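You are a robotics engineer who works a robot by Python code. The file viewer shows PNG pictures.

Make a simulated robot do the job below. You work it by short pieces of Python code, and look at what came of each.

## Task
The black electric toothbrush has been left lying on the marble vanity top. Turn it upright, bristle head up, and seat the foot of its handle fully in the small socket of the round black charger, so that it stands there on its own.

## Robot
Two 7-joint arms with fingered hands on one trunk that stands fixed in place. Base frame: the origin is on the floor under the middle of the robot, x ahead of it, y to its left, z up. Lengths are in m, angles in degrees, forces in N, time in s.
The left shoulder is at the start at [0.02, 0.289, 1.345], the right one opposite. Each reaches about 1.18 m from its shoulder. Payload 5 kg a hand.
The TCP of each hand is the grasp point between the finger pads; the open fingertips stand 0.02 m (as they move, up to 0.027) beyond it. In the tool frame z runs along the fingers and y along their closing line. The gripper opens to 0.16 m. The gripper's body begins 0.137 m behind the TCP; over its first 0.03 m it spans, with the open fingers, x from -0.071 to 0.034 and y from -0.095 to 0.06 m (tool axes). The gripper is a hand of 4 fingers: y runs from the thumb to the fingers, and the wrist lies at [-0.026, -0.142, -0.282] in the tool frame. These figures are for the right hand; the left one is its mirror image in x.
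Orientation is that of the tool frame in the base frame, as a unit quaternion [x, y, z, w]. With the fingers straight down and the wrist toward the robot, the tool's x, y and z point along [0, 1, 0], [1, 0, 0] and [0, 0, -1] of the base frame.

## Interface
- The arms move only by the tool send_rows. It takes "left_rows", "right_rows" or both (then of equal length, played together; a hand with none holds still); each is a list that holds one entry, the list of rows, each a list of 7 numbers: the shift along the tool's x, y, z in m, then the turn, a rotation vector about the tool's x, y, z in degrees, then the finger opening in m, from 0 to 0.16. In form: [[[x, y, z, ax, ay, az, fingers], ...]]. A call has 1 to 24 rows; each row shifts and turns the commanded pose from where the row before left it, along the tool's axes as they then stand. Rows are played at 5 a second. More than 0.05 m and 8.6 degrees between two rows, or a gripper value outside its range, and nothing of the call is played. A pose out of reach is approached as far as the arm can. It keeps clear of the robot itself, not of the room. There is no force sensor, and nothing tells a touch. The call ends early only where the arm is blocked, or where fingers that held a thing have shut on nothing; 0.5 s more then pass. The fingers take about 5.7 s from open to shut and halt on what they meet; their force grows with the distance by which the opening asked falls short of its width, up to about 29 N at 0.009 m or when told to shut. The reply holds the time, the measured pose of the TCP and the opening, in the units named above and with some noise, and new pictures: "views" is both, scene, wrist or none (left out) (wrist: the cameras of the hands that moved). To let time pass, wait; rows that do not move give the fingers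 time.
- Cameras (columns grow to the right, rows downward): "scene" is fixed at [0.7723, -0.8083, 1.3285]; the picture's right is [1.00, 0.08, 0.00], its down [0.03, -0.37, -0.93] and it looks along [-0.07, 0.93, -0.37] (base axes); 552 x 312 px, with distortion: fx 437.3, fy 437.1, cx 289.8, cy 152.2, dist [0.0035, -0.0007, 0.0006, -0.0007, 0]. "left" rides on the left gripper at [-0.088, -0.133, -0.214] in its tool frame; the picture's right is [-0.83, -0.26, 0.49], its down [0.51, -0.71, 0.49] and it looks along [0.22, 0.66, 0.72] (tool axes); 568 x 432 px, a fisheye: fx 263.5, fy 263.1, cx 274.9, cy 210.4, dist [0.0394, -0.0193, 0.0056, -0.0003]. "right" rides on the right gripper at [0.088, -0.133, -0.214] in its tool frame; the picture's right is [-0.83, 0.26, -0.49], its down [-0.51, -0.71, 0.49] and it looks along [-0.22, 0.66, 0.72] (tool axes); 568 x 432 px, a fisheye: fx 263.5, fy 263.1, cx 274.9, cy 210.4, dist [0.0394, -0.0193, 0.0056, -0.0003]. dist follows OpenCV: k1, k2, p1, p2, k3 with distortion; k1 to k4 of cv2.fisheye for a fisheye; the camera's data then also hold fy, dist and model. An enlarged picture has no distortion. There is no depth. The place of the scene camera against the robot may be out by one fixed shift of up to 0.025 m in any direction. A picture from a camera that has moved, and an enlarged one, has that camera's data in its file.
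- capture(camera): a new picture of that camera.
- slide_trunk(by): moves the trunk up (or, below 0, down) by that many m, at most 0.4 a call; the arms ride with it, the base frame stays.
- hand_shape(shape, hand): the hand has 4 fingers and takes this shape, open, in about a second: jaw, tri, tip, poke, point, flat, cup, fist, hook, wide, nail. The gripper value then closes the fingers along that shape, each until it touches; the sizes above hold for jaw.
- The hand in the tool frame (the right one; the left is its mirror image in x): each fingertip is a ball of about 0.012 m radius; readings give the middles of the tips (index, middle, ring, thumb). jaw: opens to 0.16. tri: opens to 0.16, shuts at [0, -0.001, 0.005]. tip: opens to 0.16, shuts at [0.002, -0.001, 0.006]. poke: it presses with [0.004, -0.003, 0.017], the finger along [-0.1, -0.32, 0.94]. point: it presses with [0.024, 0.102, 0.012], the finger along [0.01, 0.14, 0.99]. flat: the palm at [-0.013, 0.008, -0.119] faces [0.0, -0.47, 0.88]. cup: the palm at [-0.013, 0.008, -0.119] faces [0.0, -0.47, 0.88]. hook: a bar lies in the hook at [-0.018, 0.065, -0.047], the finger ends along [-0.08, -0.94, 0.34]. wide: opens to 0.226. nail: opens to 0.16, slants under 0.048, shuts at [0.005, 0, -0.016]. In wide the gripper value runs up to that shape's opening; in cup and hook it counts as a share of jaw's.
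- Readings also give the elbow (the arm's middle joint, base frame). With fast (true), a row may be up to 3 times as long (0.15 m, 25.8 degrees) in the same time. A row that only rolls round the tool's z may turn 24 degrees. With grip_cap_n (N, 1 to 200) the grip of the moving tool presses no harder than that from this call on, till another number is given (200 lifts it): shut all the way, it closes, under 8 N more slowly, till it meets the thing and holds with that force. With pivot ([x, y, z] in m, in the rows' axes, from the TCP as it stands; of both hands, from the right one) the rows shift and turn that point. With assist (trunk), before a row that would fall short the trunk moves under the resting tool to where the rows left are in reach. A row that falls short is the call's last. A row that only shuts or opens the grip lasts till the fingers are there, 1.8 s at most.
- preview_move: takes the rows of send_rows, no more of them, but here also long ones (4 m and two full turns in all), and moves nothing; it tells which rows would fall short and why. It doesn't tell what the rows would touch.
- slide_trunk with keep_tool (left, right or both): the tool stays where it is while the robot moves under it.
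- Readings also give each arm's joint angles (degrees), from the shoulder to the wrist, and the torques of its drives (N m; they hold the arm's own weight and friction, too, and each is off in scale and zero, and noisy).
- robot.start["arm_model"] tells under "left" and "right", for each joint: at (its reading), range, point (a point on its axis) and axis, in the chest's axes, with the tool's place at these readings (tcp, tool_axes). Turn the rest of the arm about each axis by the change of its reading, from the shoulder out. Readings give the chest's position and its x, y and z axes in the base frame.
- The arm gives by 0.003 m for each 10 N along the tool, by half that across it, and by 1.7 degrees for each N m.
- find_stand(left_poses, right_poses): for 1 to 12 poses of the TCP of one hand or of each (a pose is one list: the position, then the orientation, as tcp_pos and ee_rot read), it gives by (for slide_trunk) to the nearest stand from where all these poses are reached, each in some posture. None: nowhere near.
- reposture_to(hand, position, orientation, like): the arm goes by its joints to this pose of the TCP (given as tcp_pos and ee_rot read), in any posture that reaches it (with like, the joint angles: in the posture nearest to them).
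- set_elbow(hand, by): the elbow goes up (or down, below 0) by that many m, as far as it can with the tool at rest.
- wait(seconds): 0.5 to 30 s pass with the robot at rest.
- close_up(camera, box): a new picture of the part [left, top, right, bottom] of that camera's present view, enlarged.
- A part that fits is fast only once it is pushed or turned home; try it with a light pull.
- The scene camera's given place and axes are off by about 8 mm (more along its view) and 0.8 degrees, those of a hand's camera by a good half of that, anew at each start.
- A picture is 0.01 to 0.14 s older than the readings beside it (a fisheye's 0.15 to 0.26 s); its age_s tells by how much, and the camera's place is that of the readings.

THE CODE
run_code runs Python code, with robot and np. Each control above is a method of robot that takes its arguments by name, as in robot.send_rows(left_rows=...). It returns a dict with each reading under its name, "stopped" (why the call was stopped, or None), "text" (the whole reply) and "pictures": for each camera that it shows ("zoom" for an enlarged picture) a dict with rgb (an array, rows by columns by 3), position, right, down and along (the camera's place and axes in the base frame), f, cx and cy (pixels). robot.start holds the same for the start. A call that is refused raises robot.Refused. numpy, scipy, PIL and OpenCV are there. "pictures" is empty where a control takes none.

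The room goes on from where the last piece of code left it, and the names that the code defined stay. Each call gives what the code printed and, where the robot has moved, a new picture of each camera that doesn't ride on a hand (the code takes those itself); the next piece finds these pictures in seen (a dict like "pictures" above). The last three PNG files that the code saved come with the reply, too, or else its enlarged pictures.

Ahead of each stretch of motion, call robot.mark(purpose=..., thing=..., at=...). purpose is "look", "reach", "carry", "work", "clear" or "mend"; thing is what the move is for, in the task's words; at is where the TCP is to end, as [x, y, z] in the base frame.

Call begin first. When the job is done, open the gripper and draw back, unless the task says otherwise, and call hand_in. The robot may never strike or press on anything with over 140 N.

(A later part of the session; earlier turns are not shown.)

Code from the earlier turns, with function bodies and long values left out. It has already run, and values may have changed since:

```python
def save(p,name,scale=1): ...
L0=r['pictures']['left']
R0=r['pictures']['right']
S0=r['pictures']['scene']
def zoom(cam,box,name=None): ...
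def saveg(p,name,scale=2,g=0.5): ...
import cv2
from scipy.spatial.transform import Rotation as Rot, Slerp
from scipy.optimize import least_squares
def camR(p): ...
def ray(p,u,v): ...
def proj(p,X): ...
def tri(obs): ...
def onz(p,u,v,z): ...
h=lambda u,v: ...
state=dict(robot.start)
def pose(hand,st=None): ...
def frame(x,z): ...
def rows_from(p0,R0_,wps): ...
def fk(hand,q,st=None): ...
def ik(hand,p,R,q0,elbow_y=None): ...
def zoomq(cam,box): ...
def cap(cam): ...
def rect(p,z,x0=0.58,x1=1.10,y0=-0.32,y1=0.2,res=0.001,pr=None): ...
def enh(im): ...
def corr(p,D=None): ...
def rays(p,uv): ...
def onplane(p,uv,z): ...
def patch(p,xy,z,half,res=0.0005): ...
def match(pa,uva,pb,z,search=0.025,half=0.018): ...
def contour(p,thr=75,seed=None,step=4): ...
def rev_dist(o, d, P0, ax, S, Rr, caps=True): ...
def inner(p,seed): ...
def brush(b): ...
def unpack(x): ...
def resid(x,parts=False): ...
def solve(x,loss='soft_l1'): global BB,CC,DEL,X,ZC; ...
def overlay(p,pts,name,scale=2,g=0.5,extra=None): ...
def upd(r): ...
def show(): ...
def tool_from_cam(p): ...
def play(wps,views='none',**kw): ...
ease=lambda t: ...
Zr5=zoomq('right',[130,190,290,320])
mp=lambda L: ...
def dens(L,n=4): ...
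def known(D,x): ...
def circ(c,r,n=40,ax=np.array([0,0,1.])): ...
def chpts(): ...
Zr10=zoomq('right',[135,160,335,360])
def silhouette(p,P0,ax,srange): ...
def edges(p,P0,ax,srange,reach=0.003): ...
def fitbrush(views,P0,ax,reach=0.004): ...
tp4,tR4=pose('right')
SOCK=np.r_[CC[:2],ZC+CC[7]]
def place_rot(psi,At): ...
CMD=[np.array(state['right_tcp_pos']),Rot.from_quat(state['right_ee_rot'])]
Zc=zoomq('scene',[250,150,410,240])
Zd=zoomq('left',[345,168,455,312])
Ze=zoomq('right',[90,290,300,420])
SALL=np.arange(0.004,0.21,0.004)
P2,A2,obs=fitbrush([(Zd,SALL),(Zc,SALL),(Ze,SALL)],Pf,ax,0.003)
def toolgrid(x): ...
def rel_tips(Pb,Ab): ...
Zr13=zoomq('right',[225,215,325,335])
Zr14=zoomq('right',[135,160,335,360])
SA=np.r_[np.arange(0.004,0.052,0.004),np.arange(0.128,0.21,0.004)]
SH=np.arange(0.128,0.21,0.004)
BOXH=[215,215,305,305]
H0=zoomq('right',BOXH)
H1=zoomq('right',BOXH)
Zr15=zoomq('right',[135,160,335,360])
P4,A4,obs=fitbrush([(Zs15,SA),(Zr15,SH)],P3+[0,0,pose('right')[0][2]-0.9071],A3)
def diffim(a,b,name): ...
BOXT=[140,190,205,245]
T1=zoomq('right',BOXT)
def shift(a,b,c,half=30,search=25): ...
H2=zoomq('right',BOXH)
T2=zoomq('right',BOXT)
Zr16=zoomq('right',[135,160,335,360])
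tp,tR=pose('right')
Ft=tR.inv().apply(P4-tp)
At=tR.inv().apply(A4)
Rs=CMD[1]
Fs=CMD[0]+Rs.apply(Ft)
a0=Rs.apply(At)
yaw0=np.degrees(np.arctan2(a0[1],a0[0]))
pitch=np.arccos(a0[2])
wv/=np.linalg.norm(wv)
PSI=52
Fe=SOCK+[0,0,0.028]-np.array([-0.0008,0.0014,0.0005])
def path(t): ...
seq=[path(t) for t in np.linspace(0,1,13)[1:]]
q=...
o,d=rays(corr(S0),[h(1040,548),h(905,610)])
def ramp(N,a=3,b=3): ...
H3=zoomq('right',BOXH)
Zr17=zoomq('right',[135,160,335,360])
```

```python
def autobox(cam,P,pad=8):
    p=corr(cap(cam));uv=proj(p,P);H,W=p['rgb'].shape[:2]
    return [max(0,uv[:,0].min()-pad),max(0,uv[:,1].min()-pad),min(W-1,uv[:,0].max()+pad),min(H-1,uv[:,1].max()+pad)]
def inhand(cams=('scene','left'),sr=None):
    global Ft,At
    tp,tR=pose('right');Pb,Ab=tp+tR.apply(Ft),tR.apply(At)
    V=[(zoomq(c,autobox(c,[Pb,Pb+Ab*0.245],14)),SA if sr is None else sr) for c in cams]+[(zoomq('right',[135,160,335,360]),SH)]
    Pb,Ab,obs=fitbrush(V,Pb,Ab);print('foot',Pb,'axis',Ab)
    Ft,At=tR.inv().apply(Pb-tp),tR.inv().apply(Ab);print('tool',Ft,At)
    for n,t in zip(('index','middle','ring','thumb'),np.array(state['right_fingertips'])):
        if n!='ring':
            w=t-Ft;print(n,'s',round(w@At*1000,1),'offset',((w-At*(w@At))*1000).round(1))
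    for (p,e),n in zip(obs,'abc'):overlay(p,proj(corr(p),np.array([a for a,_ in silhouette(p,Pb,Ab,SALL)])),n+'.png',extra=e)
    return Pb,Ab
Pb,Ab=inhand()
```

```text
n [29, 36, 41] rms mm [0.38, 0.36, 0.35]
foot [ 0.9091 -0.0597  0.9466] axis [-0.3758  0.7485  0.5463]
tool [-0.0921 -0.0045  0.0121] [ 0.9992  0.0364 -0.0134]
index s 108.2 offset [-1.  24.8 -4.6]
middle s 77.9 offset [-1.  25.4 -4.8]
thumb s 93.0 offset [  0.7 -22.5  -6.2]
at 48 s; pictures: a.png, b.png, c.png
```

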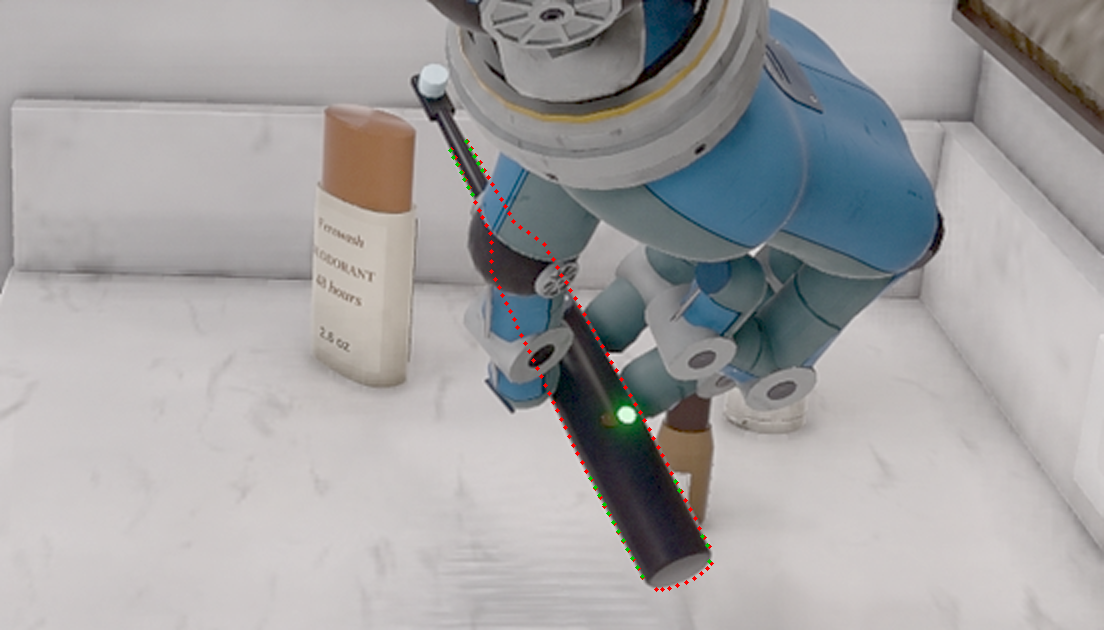

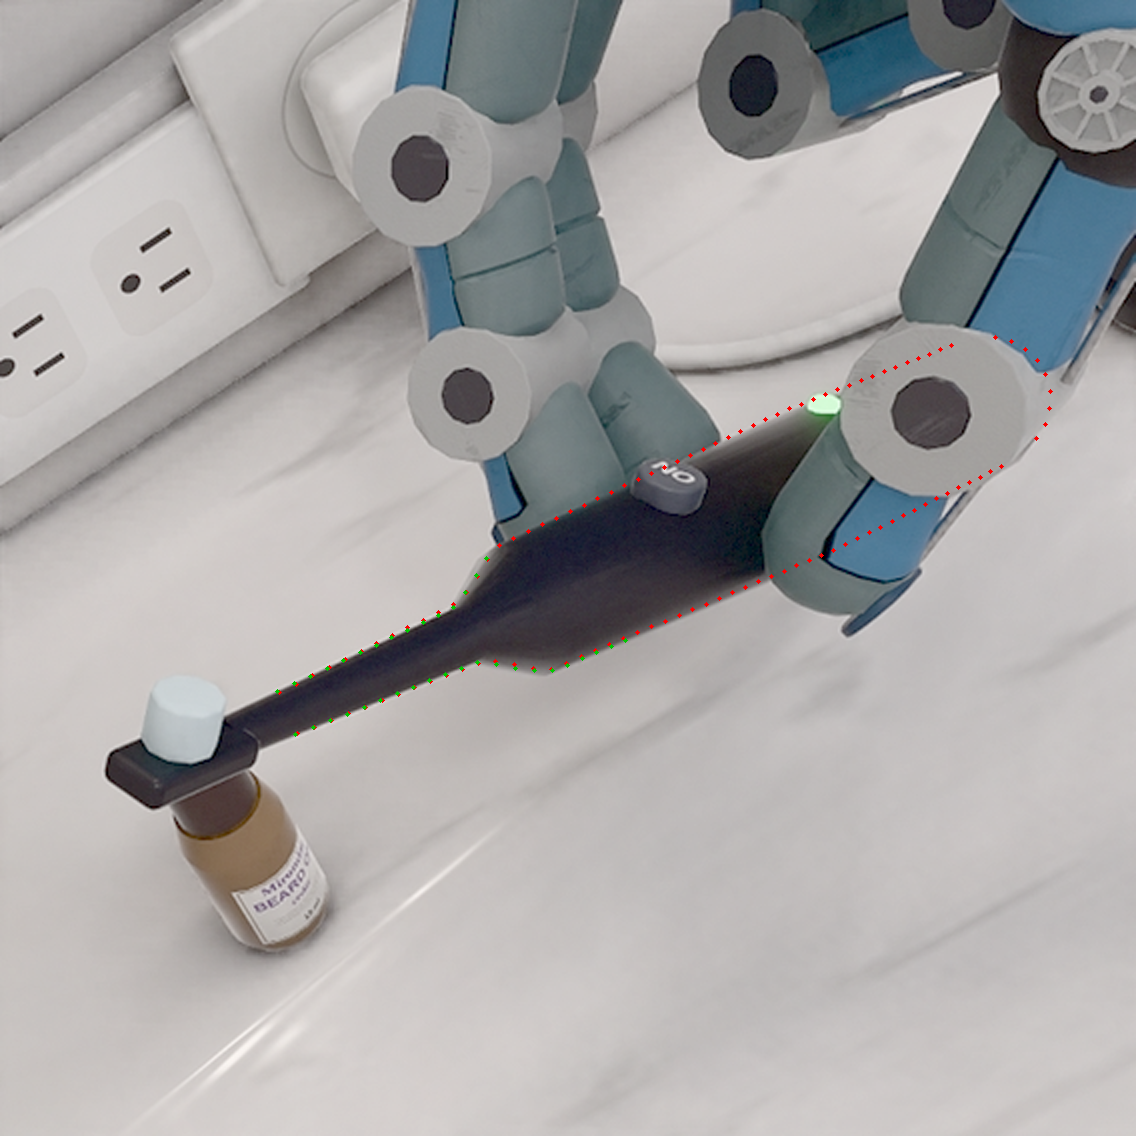

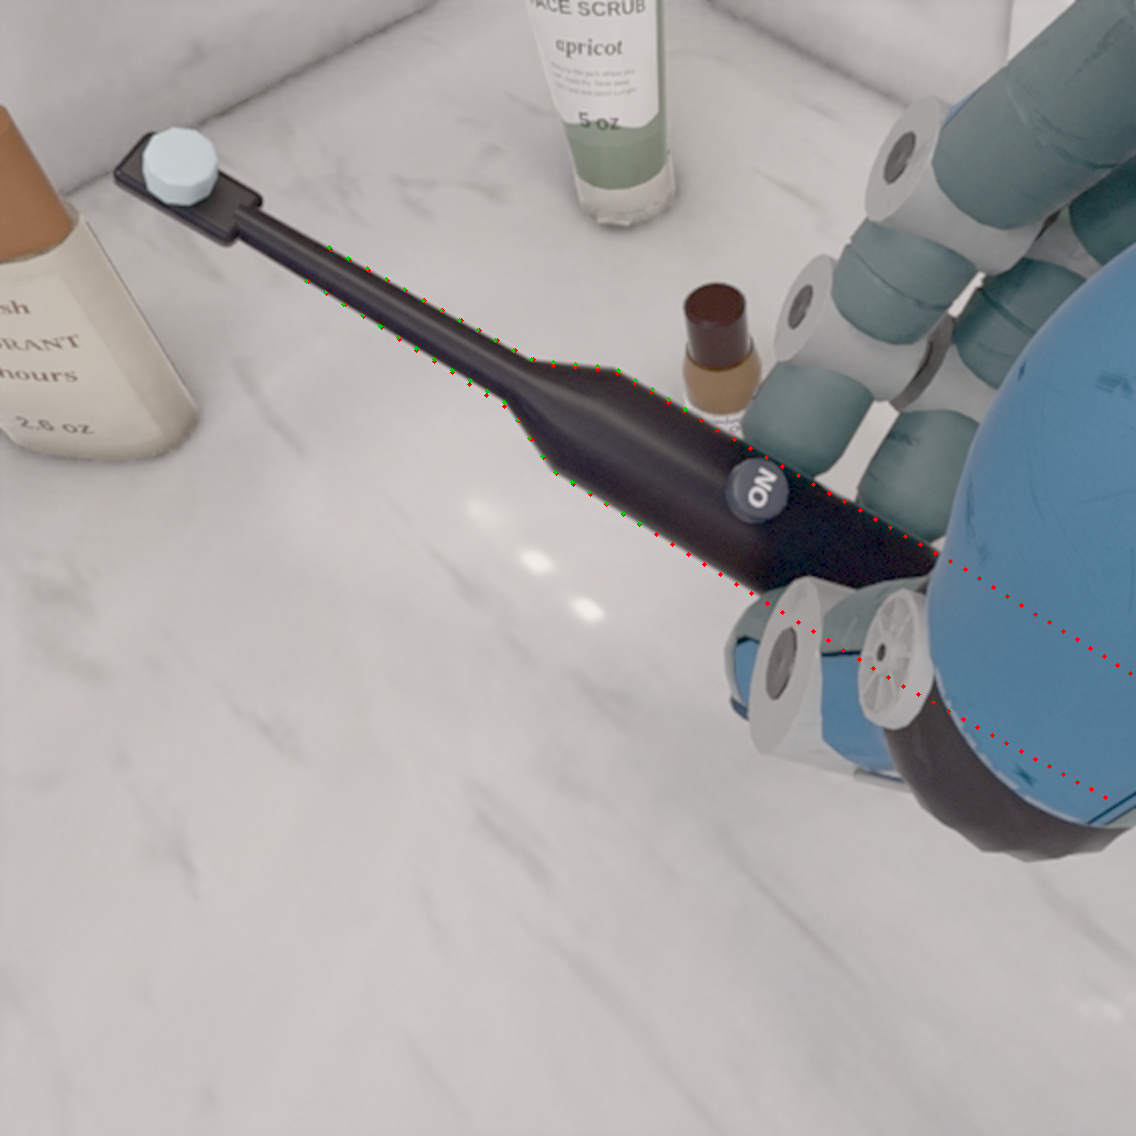

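```python
sp,sR=pose('right',robot.start)
MR=sR.inv()*Rot.from_matrix(camR(R0));MP=sR.inv().apply(R0['position']-sp);print(MP)
def toolpose(p):
    R=Rot.from_matrix(camR(p))*MR.inv();return p['position']-R.apply(MP),R
for p,ref in ((Zr5,[0.6902,-0.026,0.9854]),(Zr10,tp4),(Zr15,[0.7935,0.0285,0.9294]),(Zr16,[0.7935,0.0285,0.9294]),(H3,state['right_tcp_pos']),(Zr17,state['right_tcp_pos']),(cap('right'),state['right_tcp_pos'])):
    print(((toolpose(p)[0]-ref)*1000).round(1),toolpose(p)[1].as_quat())
def white(p,guess,rad=22):
    g=cv2.cvtColor(p['rgb'],cv2.COLOR_RGB2GRAY).astype(float);Y,Xx=np.mgrid[:g.shape[0],:g.shape[1]];c=np.array(guess,float)
    for i in range(4):
        m=(np.hypot(Xx-c[0],Y-c[1])<rad);t=(g[m].max()+np.median(g[m]))/2;w=m*np.clip(g-t,0,None);c=np.array([(w*Xx).sum(),(w*Y).sum()])/w.sum()
    return c
Bt,e=tri([(corr(Zd),*white(Zd,h(523,428),11)),(corr(Zc),*white(Zc,h(529,233),5)),(corr(Ze),*white(Ze,h(716,340),7)),(corr(Zr13),*white(Zr13,h(468,374),22))])
w=Bt-P2;print('button on table',Bt,e,'s',w@A2,'r',w-A2*(w@A2),np.linalg.norm(w-A2*(w@A2)))
tpa,tRa=toolpose(H0);print('button in tool at grip',tRa.inv().apply(Bt-tpa), 'axis',tRa.inv().apply(P2+A2*0.09-tpa))
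Hn=zoomq('right',BOXH);tpn,tRn=toolpose(Hn)
guess=tpn+tRn.apply(tRa.inv().apply(Bt-tpa))
Lb=zoomq('left',autobox('left',[guess],28));u=proj(corr(Lb),guess)[0];cl=white(Lb,u,18)
Bn,e=tri([(corr(Hn),*white(Hn,(312,255),30)),(corr(Lb),*cl)]);print('button in tool now',tRn.inv().apply(Bn-tpn),e)
overlay(Lb,np.r_[[u],proj(corr(Lb),tpn+tRn.apply(state['right_fingertips']))],'a.png',extra=[cl])
print(tRn.inv().apply(Pb-tpn),tRn.inv().apply(Ab))
```

```text
[ 0.0874 -0.1336 -0.2124]
[0.7 1.6 0.1] [0.     0.9962 0.0011 0.0877]
[-1.7  1.4  0.2] [ 0.0002  0.9989 -0.0015  0.0469]
[-0.7  1.4  0.5] [0.175  0.9842 0.0144 0.0223]
[-0.6  1.7  0.5] [0.1747 0.9843 0.0144 0.0217]
[-0.2 -2.8 -0.1] [ 0.4927  0.8246  0.1583 -0.2283]
[-0.2 -2.8 -0.1] [ 0.4927  0.8246  0.1583 -0.2283]
[-0.2 -2.8 -0.1] [ 0.4927  0.8246  0.1583 -0.2283]
button on table [0.7685 0.0324 0.9158] [0.0012, 0.001, 0.0009, 0.0017] s 0.11418861225109898 r [-0.002  -0.0039  0.0171] 0.017676206679227906
button in tool at grip [ 0.0244 -0.0061 -0.0096] axis [ 0.0003 -0.0022  0.0079]
button in tool now [ 0.0272 -0.009  -0.0161] [0.0006, 0.0006]
[-0.0901 -0.0028  0.0136] [ 0.9993  0.0348 -0.0152]
at 48 s; pictures: a.png
```

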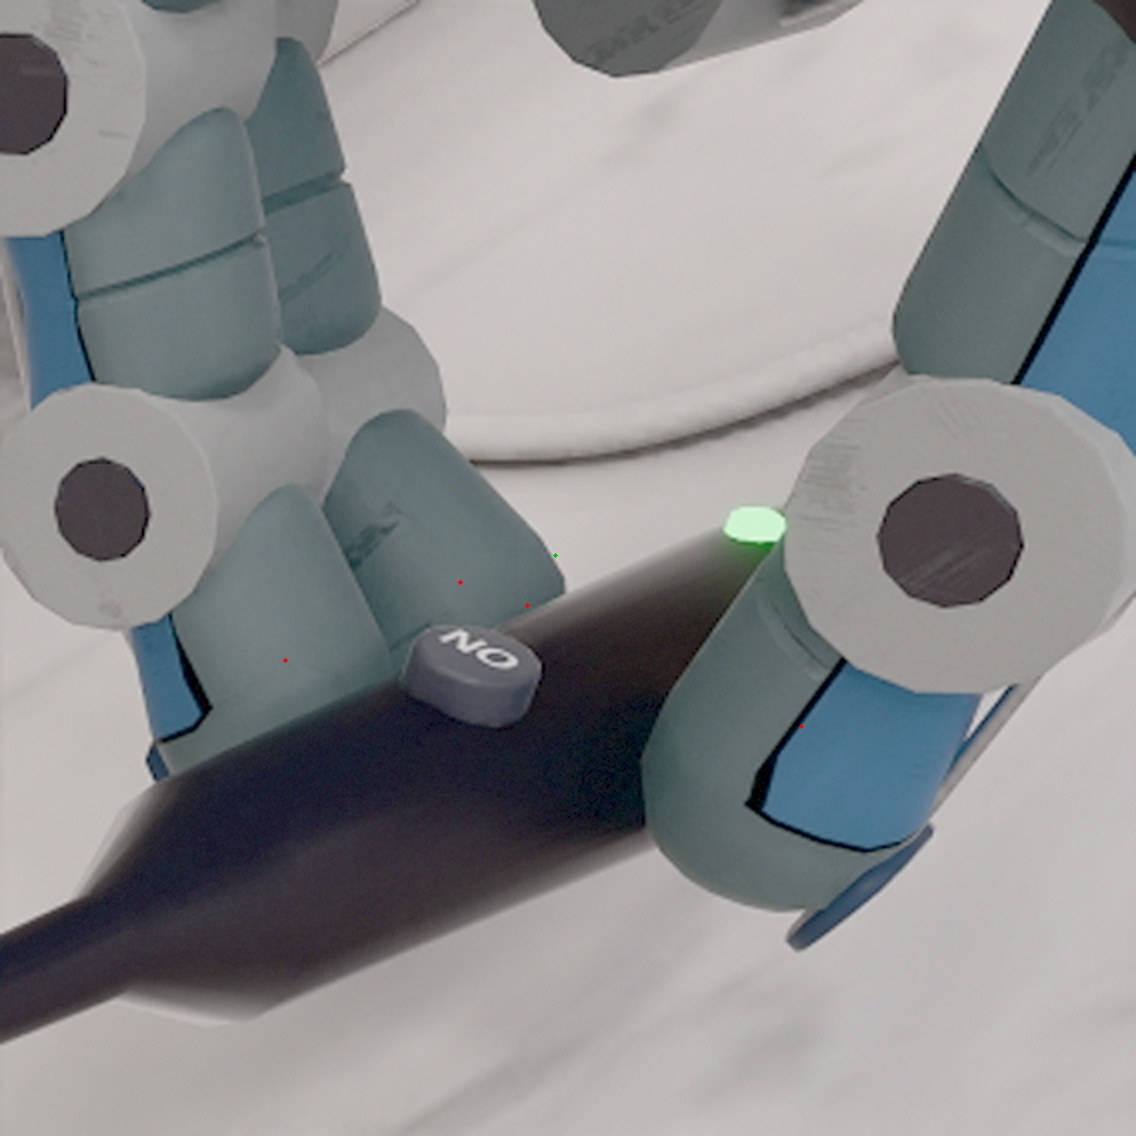

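```python
At_old=Rs.inv().apply(a0);Ft_old=Rs.inv().apply(Fs-(Fs-Rs.apply(tR.inv().apply(P4-tp)))) 
print(Ft_old,At_old)
Ft=np.array([-0.089,-0.0032,0.0102]);At=np.array([0.9992,0.035,-0.018]);At/=np.linalg.norm(At)
dl=np.cross(At,At_old)
def path2(u):
    t=0.38+0.62*u
    R=Rot.from_rotvec([0,0,np.radians(PSI-yaw0)*t])*Rot.from_rotvec(wv*pitch*t)*Rs*Rot.from_rotvec(dl*u)
    F=Fs+(Fe-Fs)*t+np.array([0,0,0.02])*np.sin(np.pi*t**1.4)
    return F-R.apply(Ft_old+(Ft-Ft_old)*u),R,0.0
print(path2(0)[0]-CMD[0],path2(1)[1].apply(At),path2(1)[0])
assert np.linalg.norm(path2(0)[0]-CMD[0])<1e-4
wps=[path2(u) for u in ramp(24,3,4)]
print(robot.preview_move(right_rows=[rows_from(*CMD,wps)])['text'])
r=play(wps,grip_cap_n=8)
H4=zoomq('right',BOXH);Zr18=zoomq('right',[135,160,335,360])
print('button mm',shift(H3,H4,(312,255)),'thumb hub',shift(H3,H4,(340,480)),'head',shift(Zr17,Zr18,(92,92),40,20))
diffim(Zr17,Zr18,'a.png');Zl19=zoomq('left',[360,5,500,150]);saveg(Zl19,'b.png');Zs19=zoomq('scene',[380,80,520,275]);saveg(Zs19,'c.png',3)
```

```text
[-0.0888 -0.0006  0.01  ] [ 0.9998  0.0029 -0.0204]
[0. 0. 0.] [ 0. -0.  1.] [ 0.958  -0.158   1.0424]
every row is in reach
right fingertips at the last pose, as now bent (base frame): [[0.979, -0.167, 1.06], [0.98, -0.168, 1.028], [0.886, -0.232, 1.0], [0.942, -0.137, 1.043]]
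max step 0.01 4.06 24
err mm [0.0186 0.7529 0.1697] deg [0.0291 0.0913 0.2147]
stopped None
t 53.5
right_tcp_pos [0.958, -0.1572, 1.0426]
right_ee_rot [0.642, 0.311, 0.64, -0.284]
right_opening 0.0236
right_fingertips [[0.0153, 0.0245, 0.0056], [-0.0153, 0.0238, 0.0063], [-0.0446, -0.0067, -0.1029], [0.0016, -0.0236, 0.0047]]
right_joint angles [36.4, 25.6, 138.8, 77.4, -41.4, 16.5, -10.8]
right_joint torques [51.2, 6.79, 15.95, 19.04, -1.93, -0.68, -0.16]
right_elbow [0.2852, -0.4592, 1.0274]
chest position [0.0121, -0.0013, 1.3448]
button mm (array([0.15, 0.23]), 0.97) thumb hub (array([0.3 , 0.02]), 0.97) head (array([-0.65,  1.3 ]), 0.83)
at 54 s; pictures: scene, a.png, b.png, c.png
```

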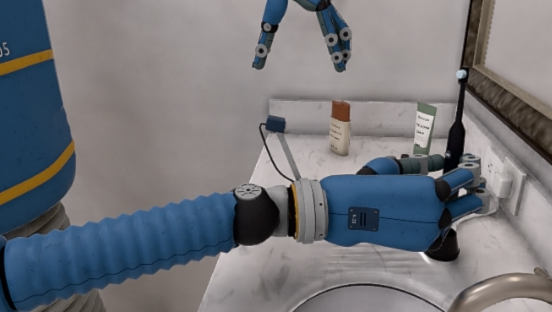

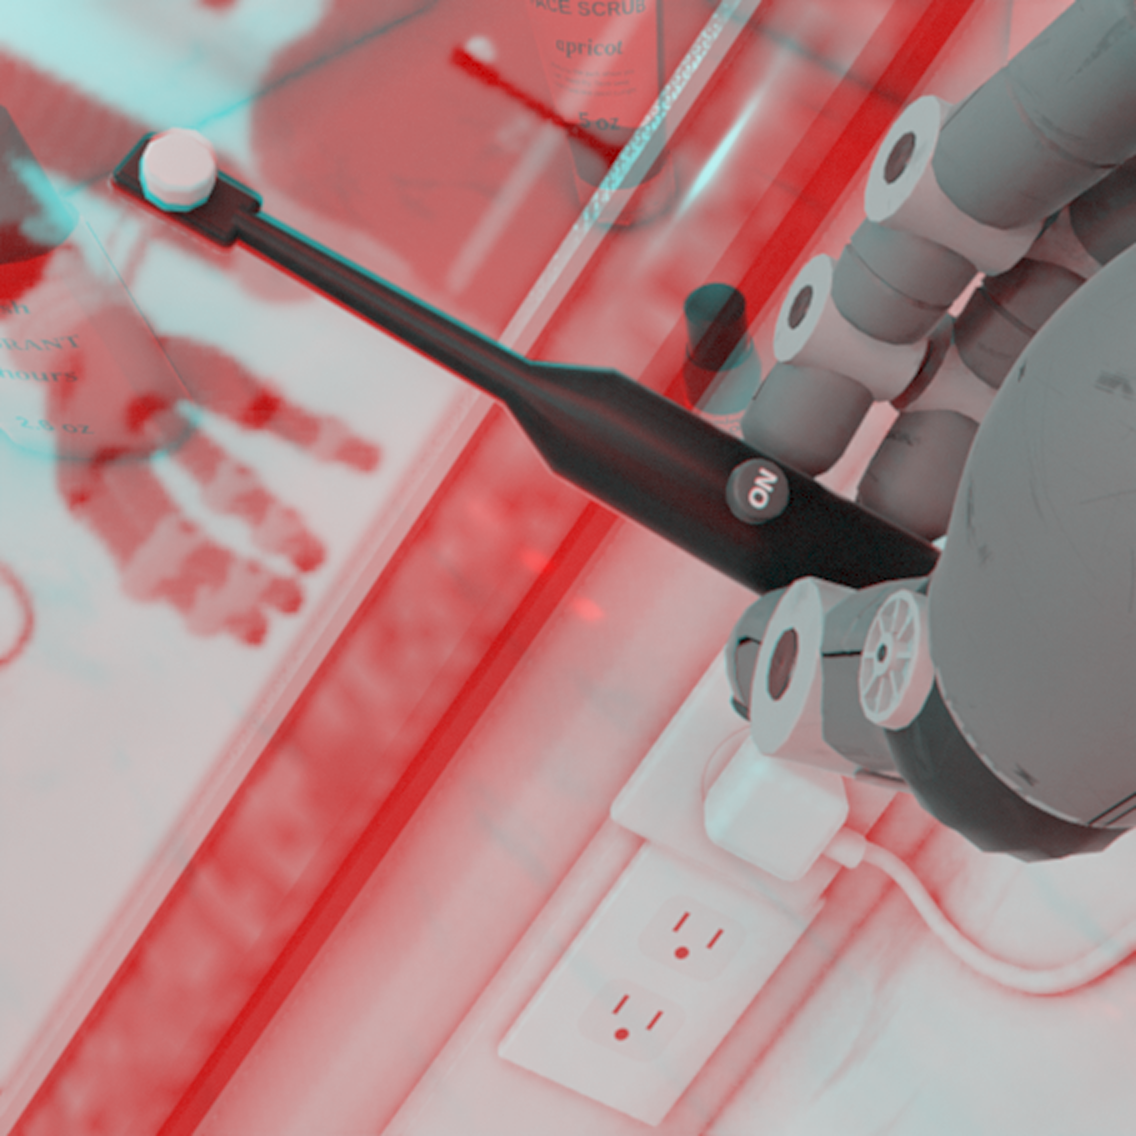

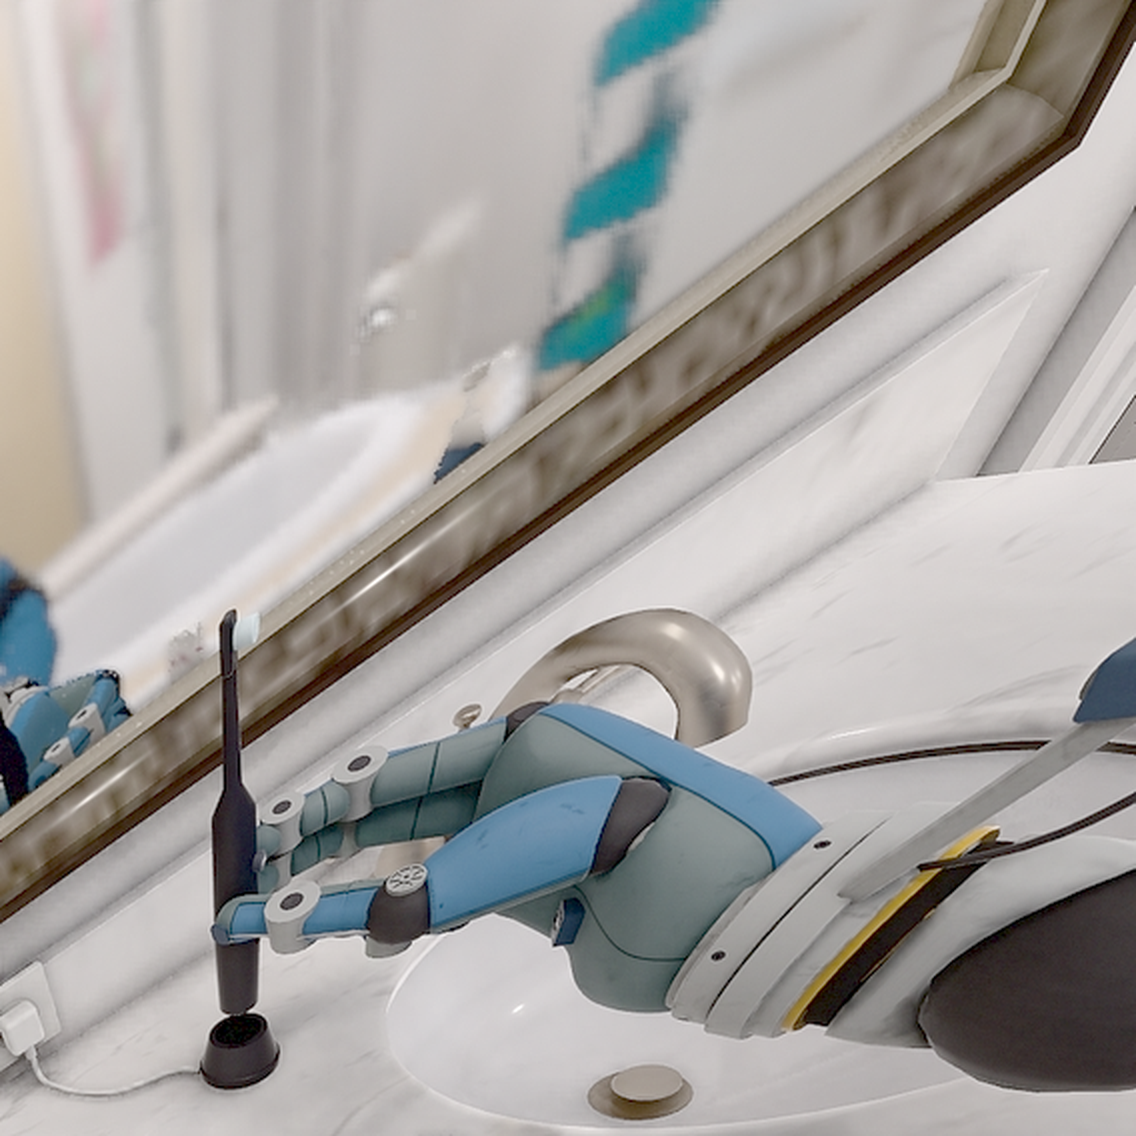

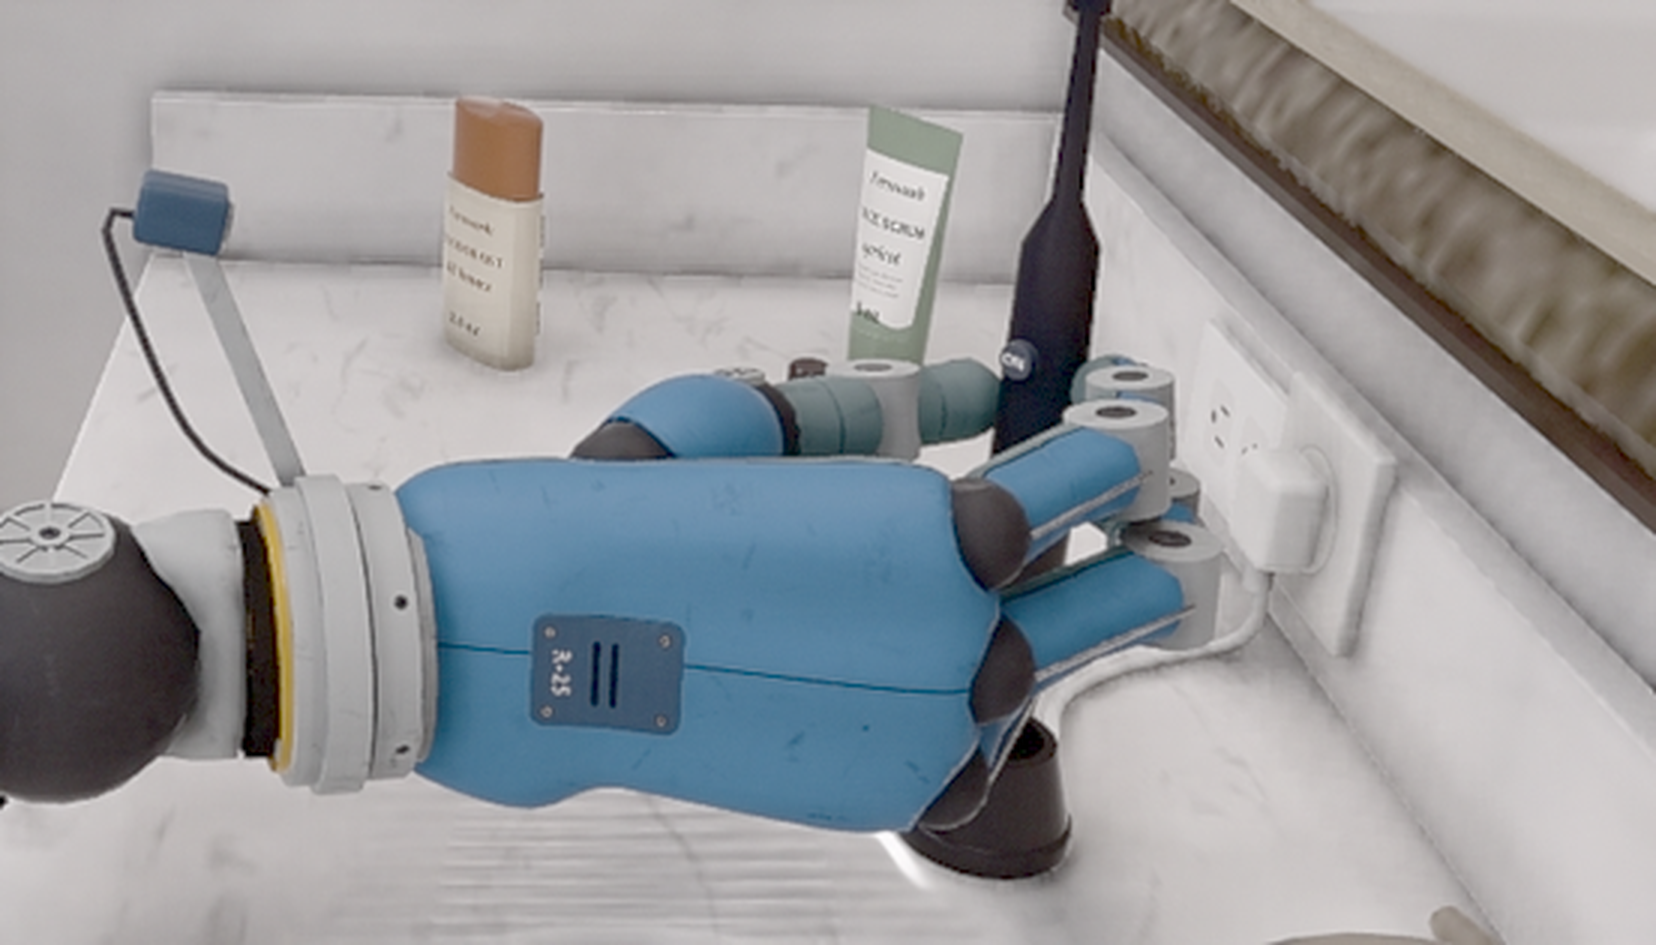

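```python
def charger_shape():
    C=CC;return np.array([0,0.001,C[6]-.001,C[6],C[7]]),np.array([C[2]-.001,C[2],C[2],C[3],C[4]])
def measure(low=0.004,guess=None):
    tp,tR=pose('right');Pb,Ab=guess or (tp+tR.apply(Ft),tR.apply(At))
    La=zoomq('left',autobox('left',[[*CC[:2],ZC],Pb+Ab*0.08],14))
    Lb=zoomq('left',autobox('left',[Pb+Ab*0.1,Pb+Ab*0.245],10))
    Sa=zoomq('scene',autobox('scene',[Pb+Ab*0.03,Pb+Ab*0.15],6))
    Sb=zoomq('scene',autobox('scene',[Pb+Ab*0.13,Pb+Ab*0.245],6))
    Ra=zoomq('right',[135,160,335,360])
    V=[(La,np.arange(low,0.06,0.002)),(Lb,np.arange(0.115,0.21,0.003)),(Sa,np.r_[np.arange(0.046,0.056,0.002),np.arange(0.118,0.15,0.002)]),(Sb,SH),(Ra,SH)]
    if guess: V=V[:4]
    Pb,Ab,obs=fitbrush(V,Pb,Ab)
    print('foot-socket mm',((Pb-SOCK)*1000).round(1),'lean deg',np.degrees(Ab[:2]).round(2),'tool',tR.inv().apply(Pb-tp),tR.inv().apply(Ab))
    P_,A_,_=fitbrush(V[:4],Pb,Ab);print('static cams only',((P_-SOCK)*1000).round(1),np.degrees(A_[:2]).round(2))
    for p,n in ((La,'a'),(Sa,'b'),(Lb,'c')):
        e=[o[1] for o in obs if o[0] is p]
        overlay(p,proj(corr(p),np.r_[np.array([a for a,_ in silhouette(p,Pb,Ab,SALL)]),chpts()]),n+'.png',g=0.42,extra=e[0] if e else None)
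    return Pb,Ab,La
Pb,Ab,La=measure()
u=proj(corr(La),SOCK)[0];ci=inner(La,u);Q=onplane(corr(La),ci,SOCK[2])[:,:2]
s=least_squares(lambda x:np.linalg.norm(Q-x[:2],axis=1)-x[2],[*SOCK[:2],0.016],loss='soft_l1',f_scale=0.0003);print('socket now',(s.x-[*SOCK[:2],0])*1000)
```

```text
n [57, 31, 36, 32] rms mm [0.24, 0.22, 0.24, 0.3]
foot-socket mm [ 0.2 -1.8 25.5] lean deg [-1.24  0.86] tool [-0.0912 -0.0028  0.009 ] [ 0.9997  0.0073 -0.0212]
n [57, 31, 36, 32] rms mm [0.24, 0.22, 0.22, 0.29]
static cams only [ 0.2 -1.8 25.5] [-1.24  0.86]
socket now [-1.5653  1.3384 17.651 ]
at 54 s; pictures: a.png, b.png, c.png
```

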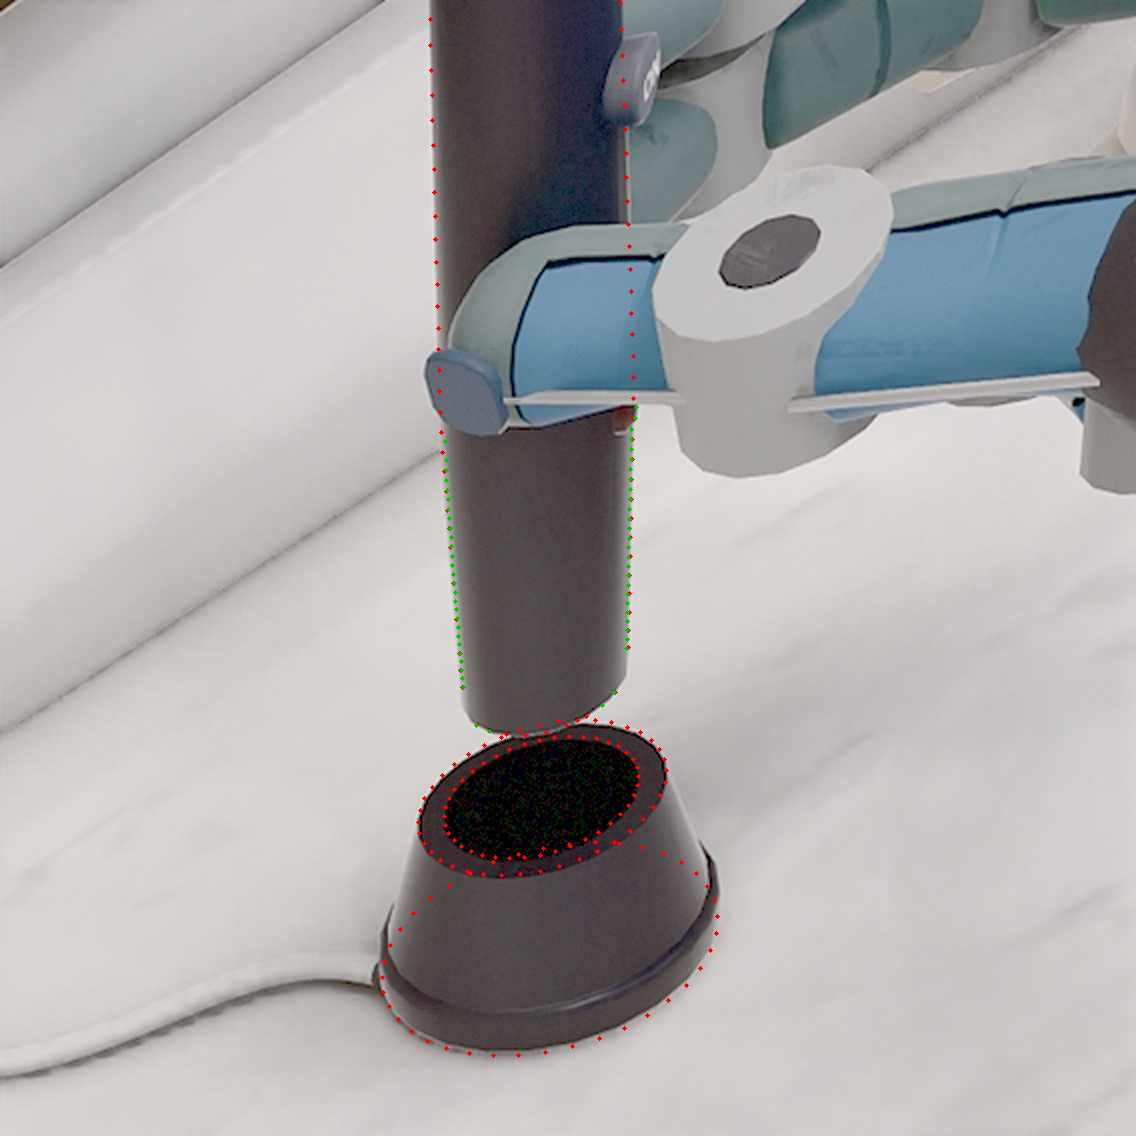

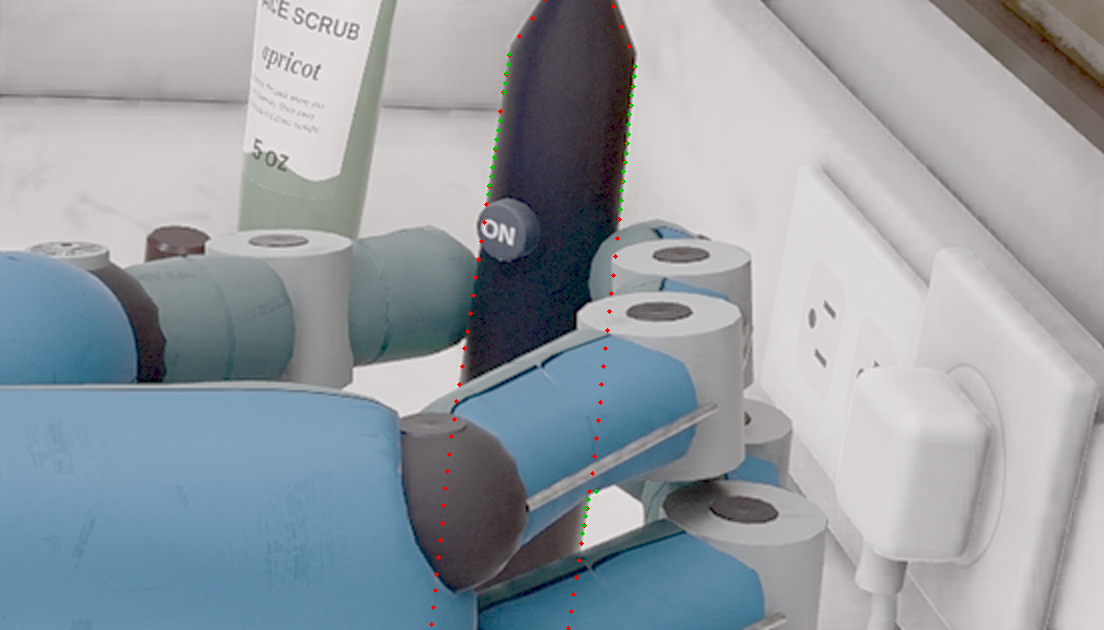

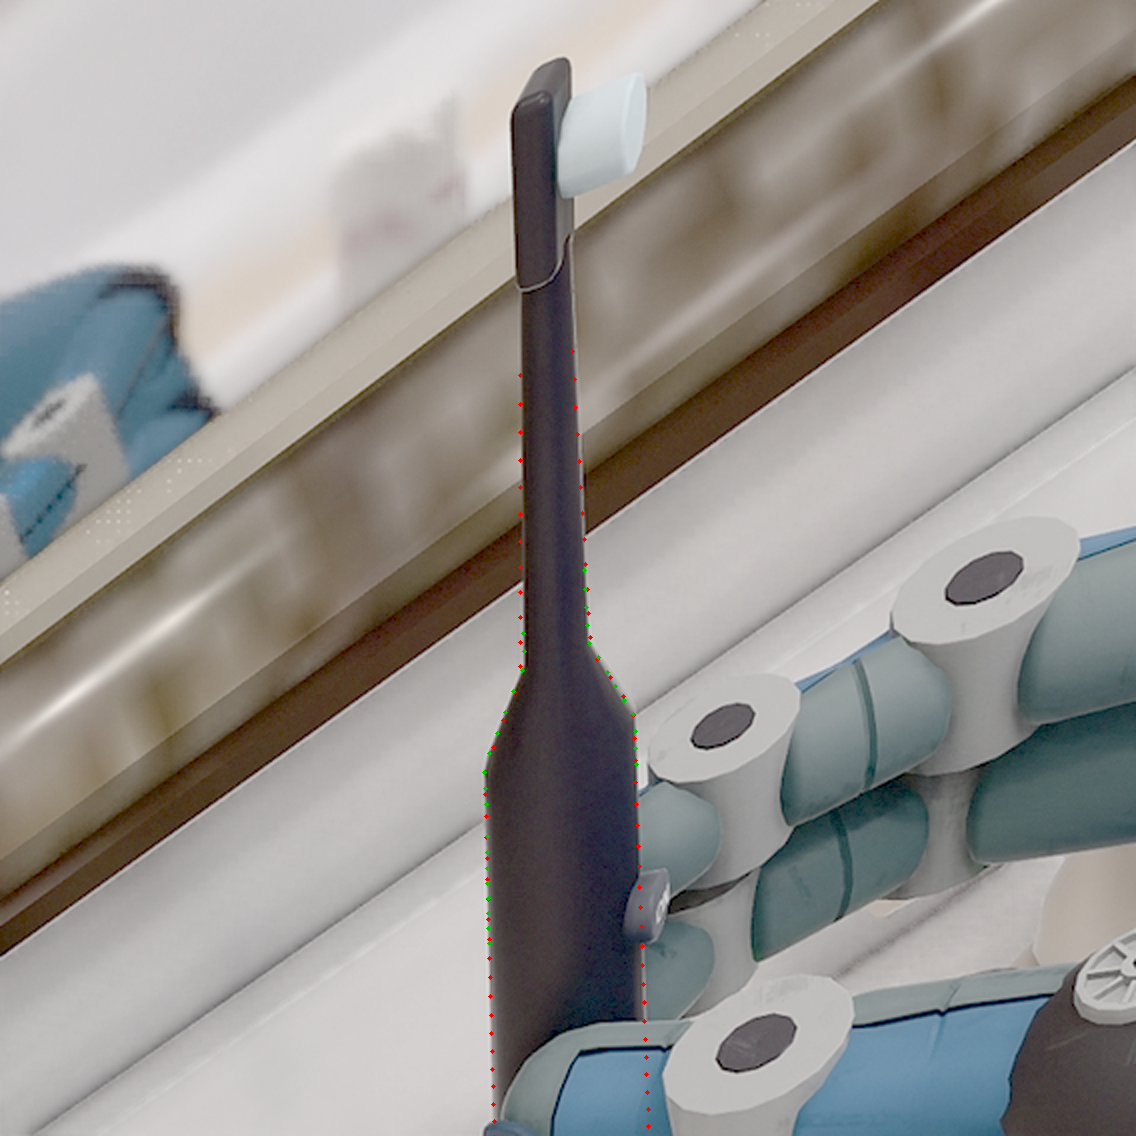

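```python
tp,tR=pose('right');Ft,At=tR.inv().apply(Pb-tp),tR.inv().apply(Ab)
def foot_move(Pb,Ab,target,ts,gain=1.0,fast=1.5,g=0.0):
    p0,R0_=CMD[0].copy(),CMD[1];F0=p0+R0_.apply(Ft);dv=np.cross(Ab,[0,0,1])*gain;d=target-Pb;w=[]
    for t in ts:
        u=min(1,t*fast);R=Rot.from_rotvec(dv*u)*R0_;w.append((F0+d*[u,u,t]-R.apply(Ft),R,g))
    return w
r=play(foot_move(Pb,Ab,SOCK+[0,0,0.004],(0.22,0.52,0.8,1.0),0.9))
Pb,Ab,La=measure(0.012)
```

```text
max step 0.0065 0.61 4
err mm [-0.588   1.7813  1.2326] deg [ 0.0468 -0.2189  0.0963]
stopped None
t 54.7
right_tcp_pos [0.959, -0.1556, 1.0222]
right_ee_rot [0.645, 0.304, 0.638, -0.29]
right_opening 0.0222
right_fingertips [[0.0148, 0.0235, 0.0071], [-0.0162, 0.025, 0.0057], [-0.0446, -0.0067, -0.1029], [0.0002, -0.024, 0.0055]]
right_joint angles [37.3, 26.0, 135.6, 75.3, -47.8, 17.0, -1.3]
right_joint torques [51.28, 6.56, 15.9, 18.03, -2.08, 0.2, -0.18]
right_elbow [0.2928, -0.4661, 1.0302]
chest position [0.0104, -0.0024, 1.3425]
n [46, 43, 33, 39] rms mm [0.19, 0.25, 0.29, 0.35]
foot-socket mm [-0.8 -0.5  6.3] lean deg [0.5  1.09] tool [-0.09   -0.0024  0.0073] [1.     0.0081 0.0029]
n [46, 43, 33, 39] rms mm [0.19, 0.25, 0.29, 0.35]
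static cams only [-0.8 -0.5  6.3] [0.5  1.09]
at 55 s; pictures: scene, a.png, b.png, c.png
```

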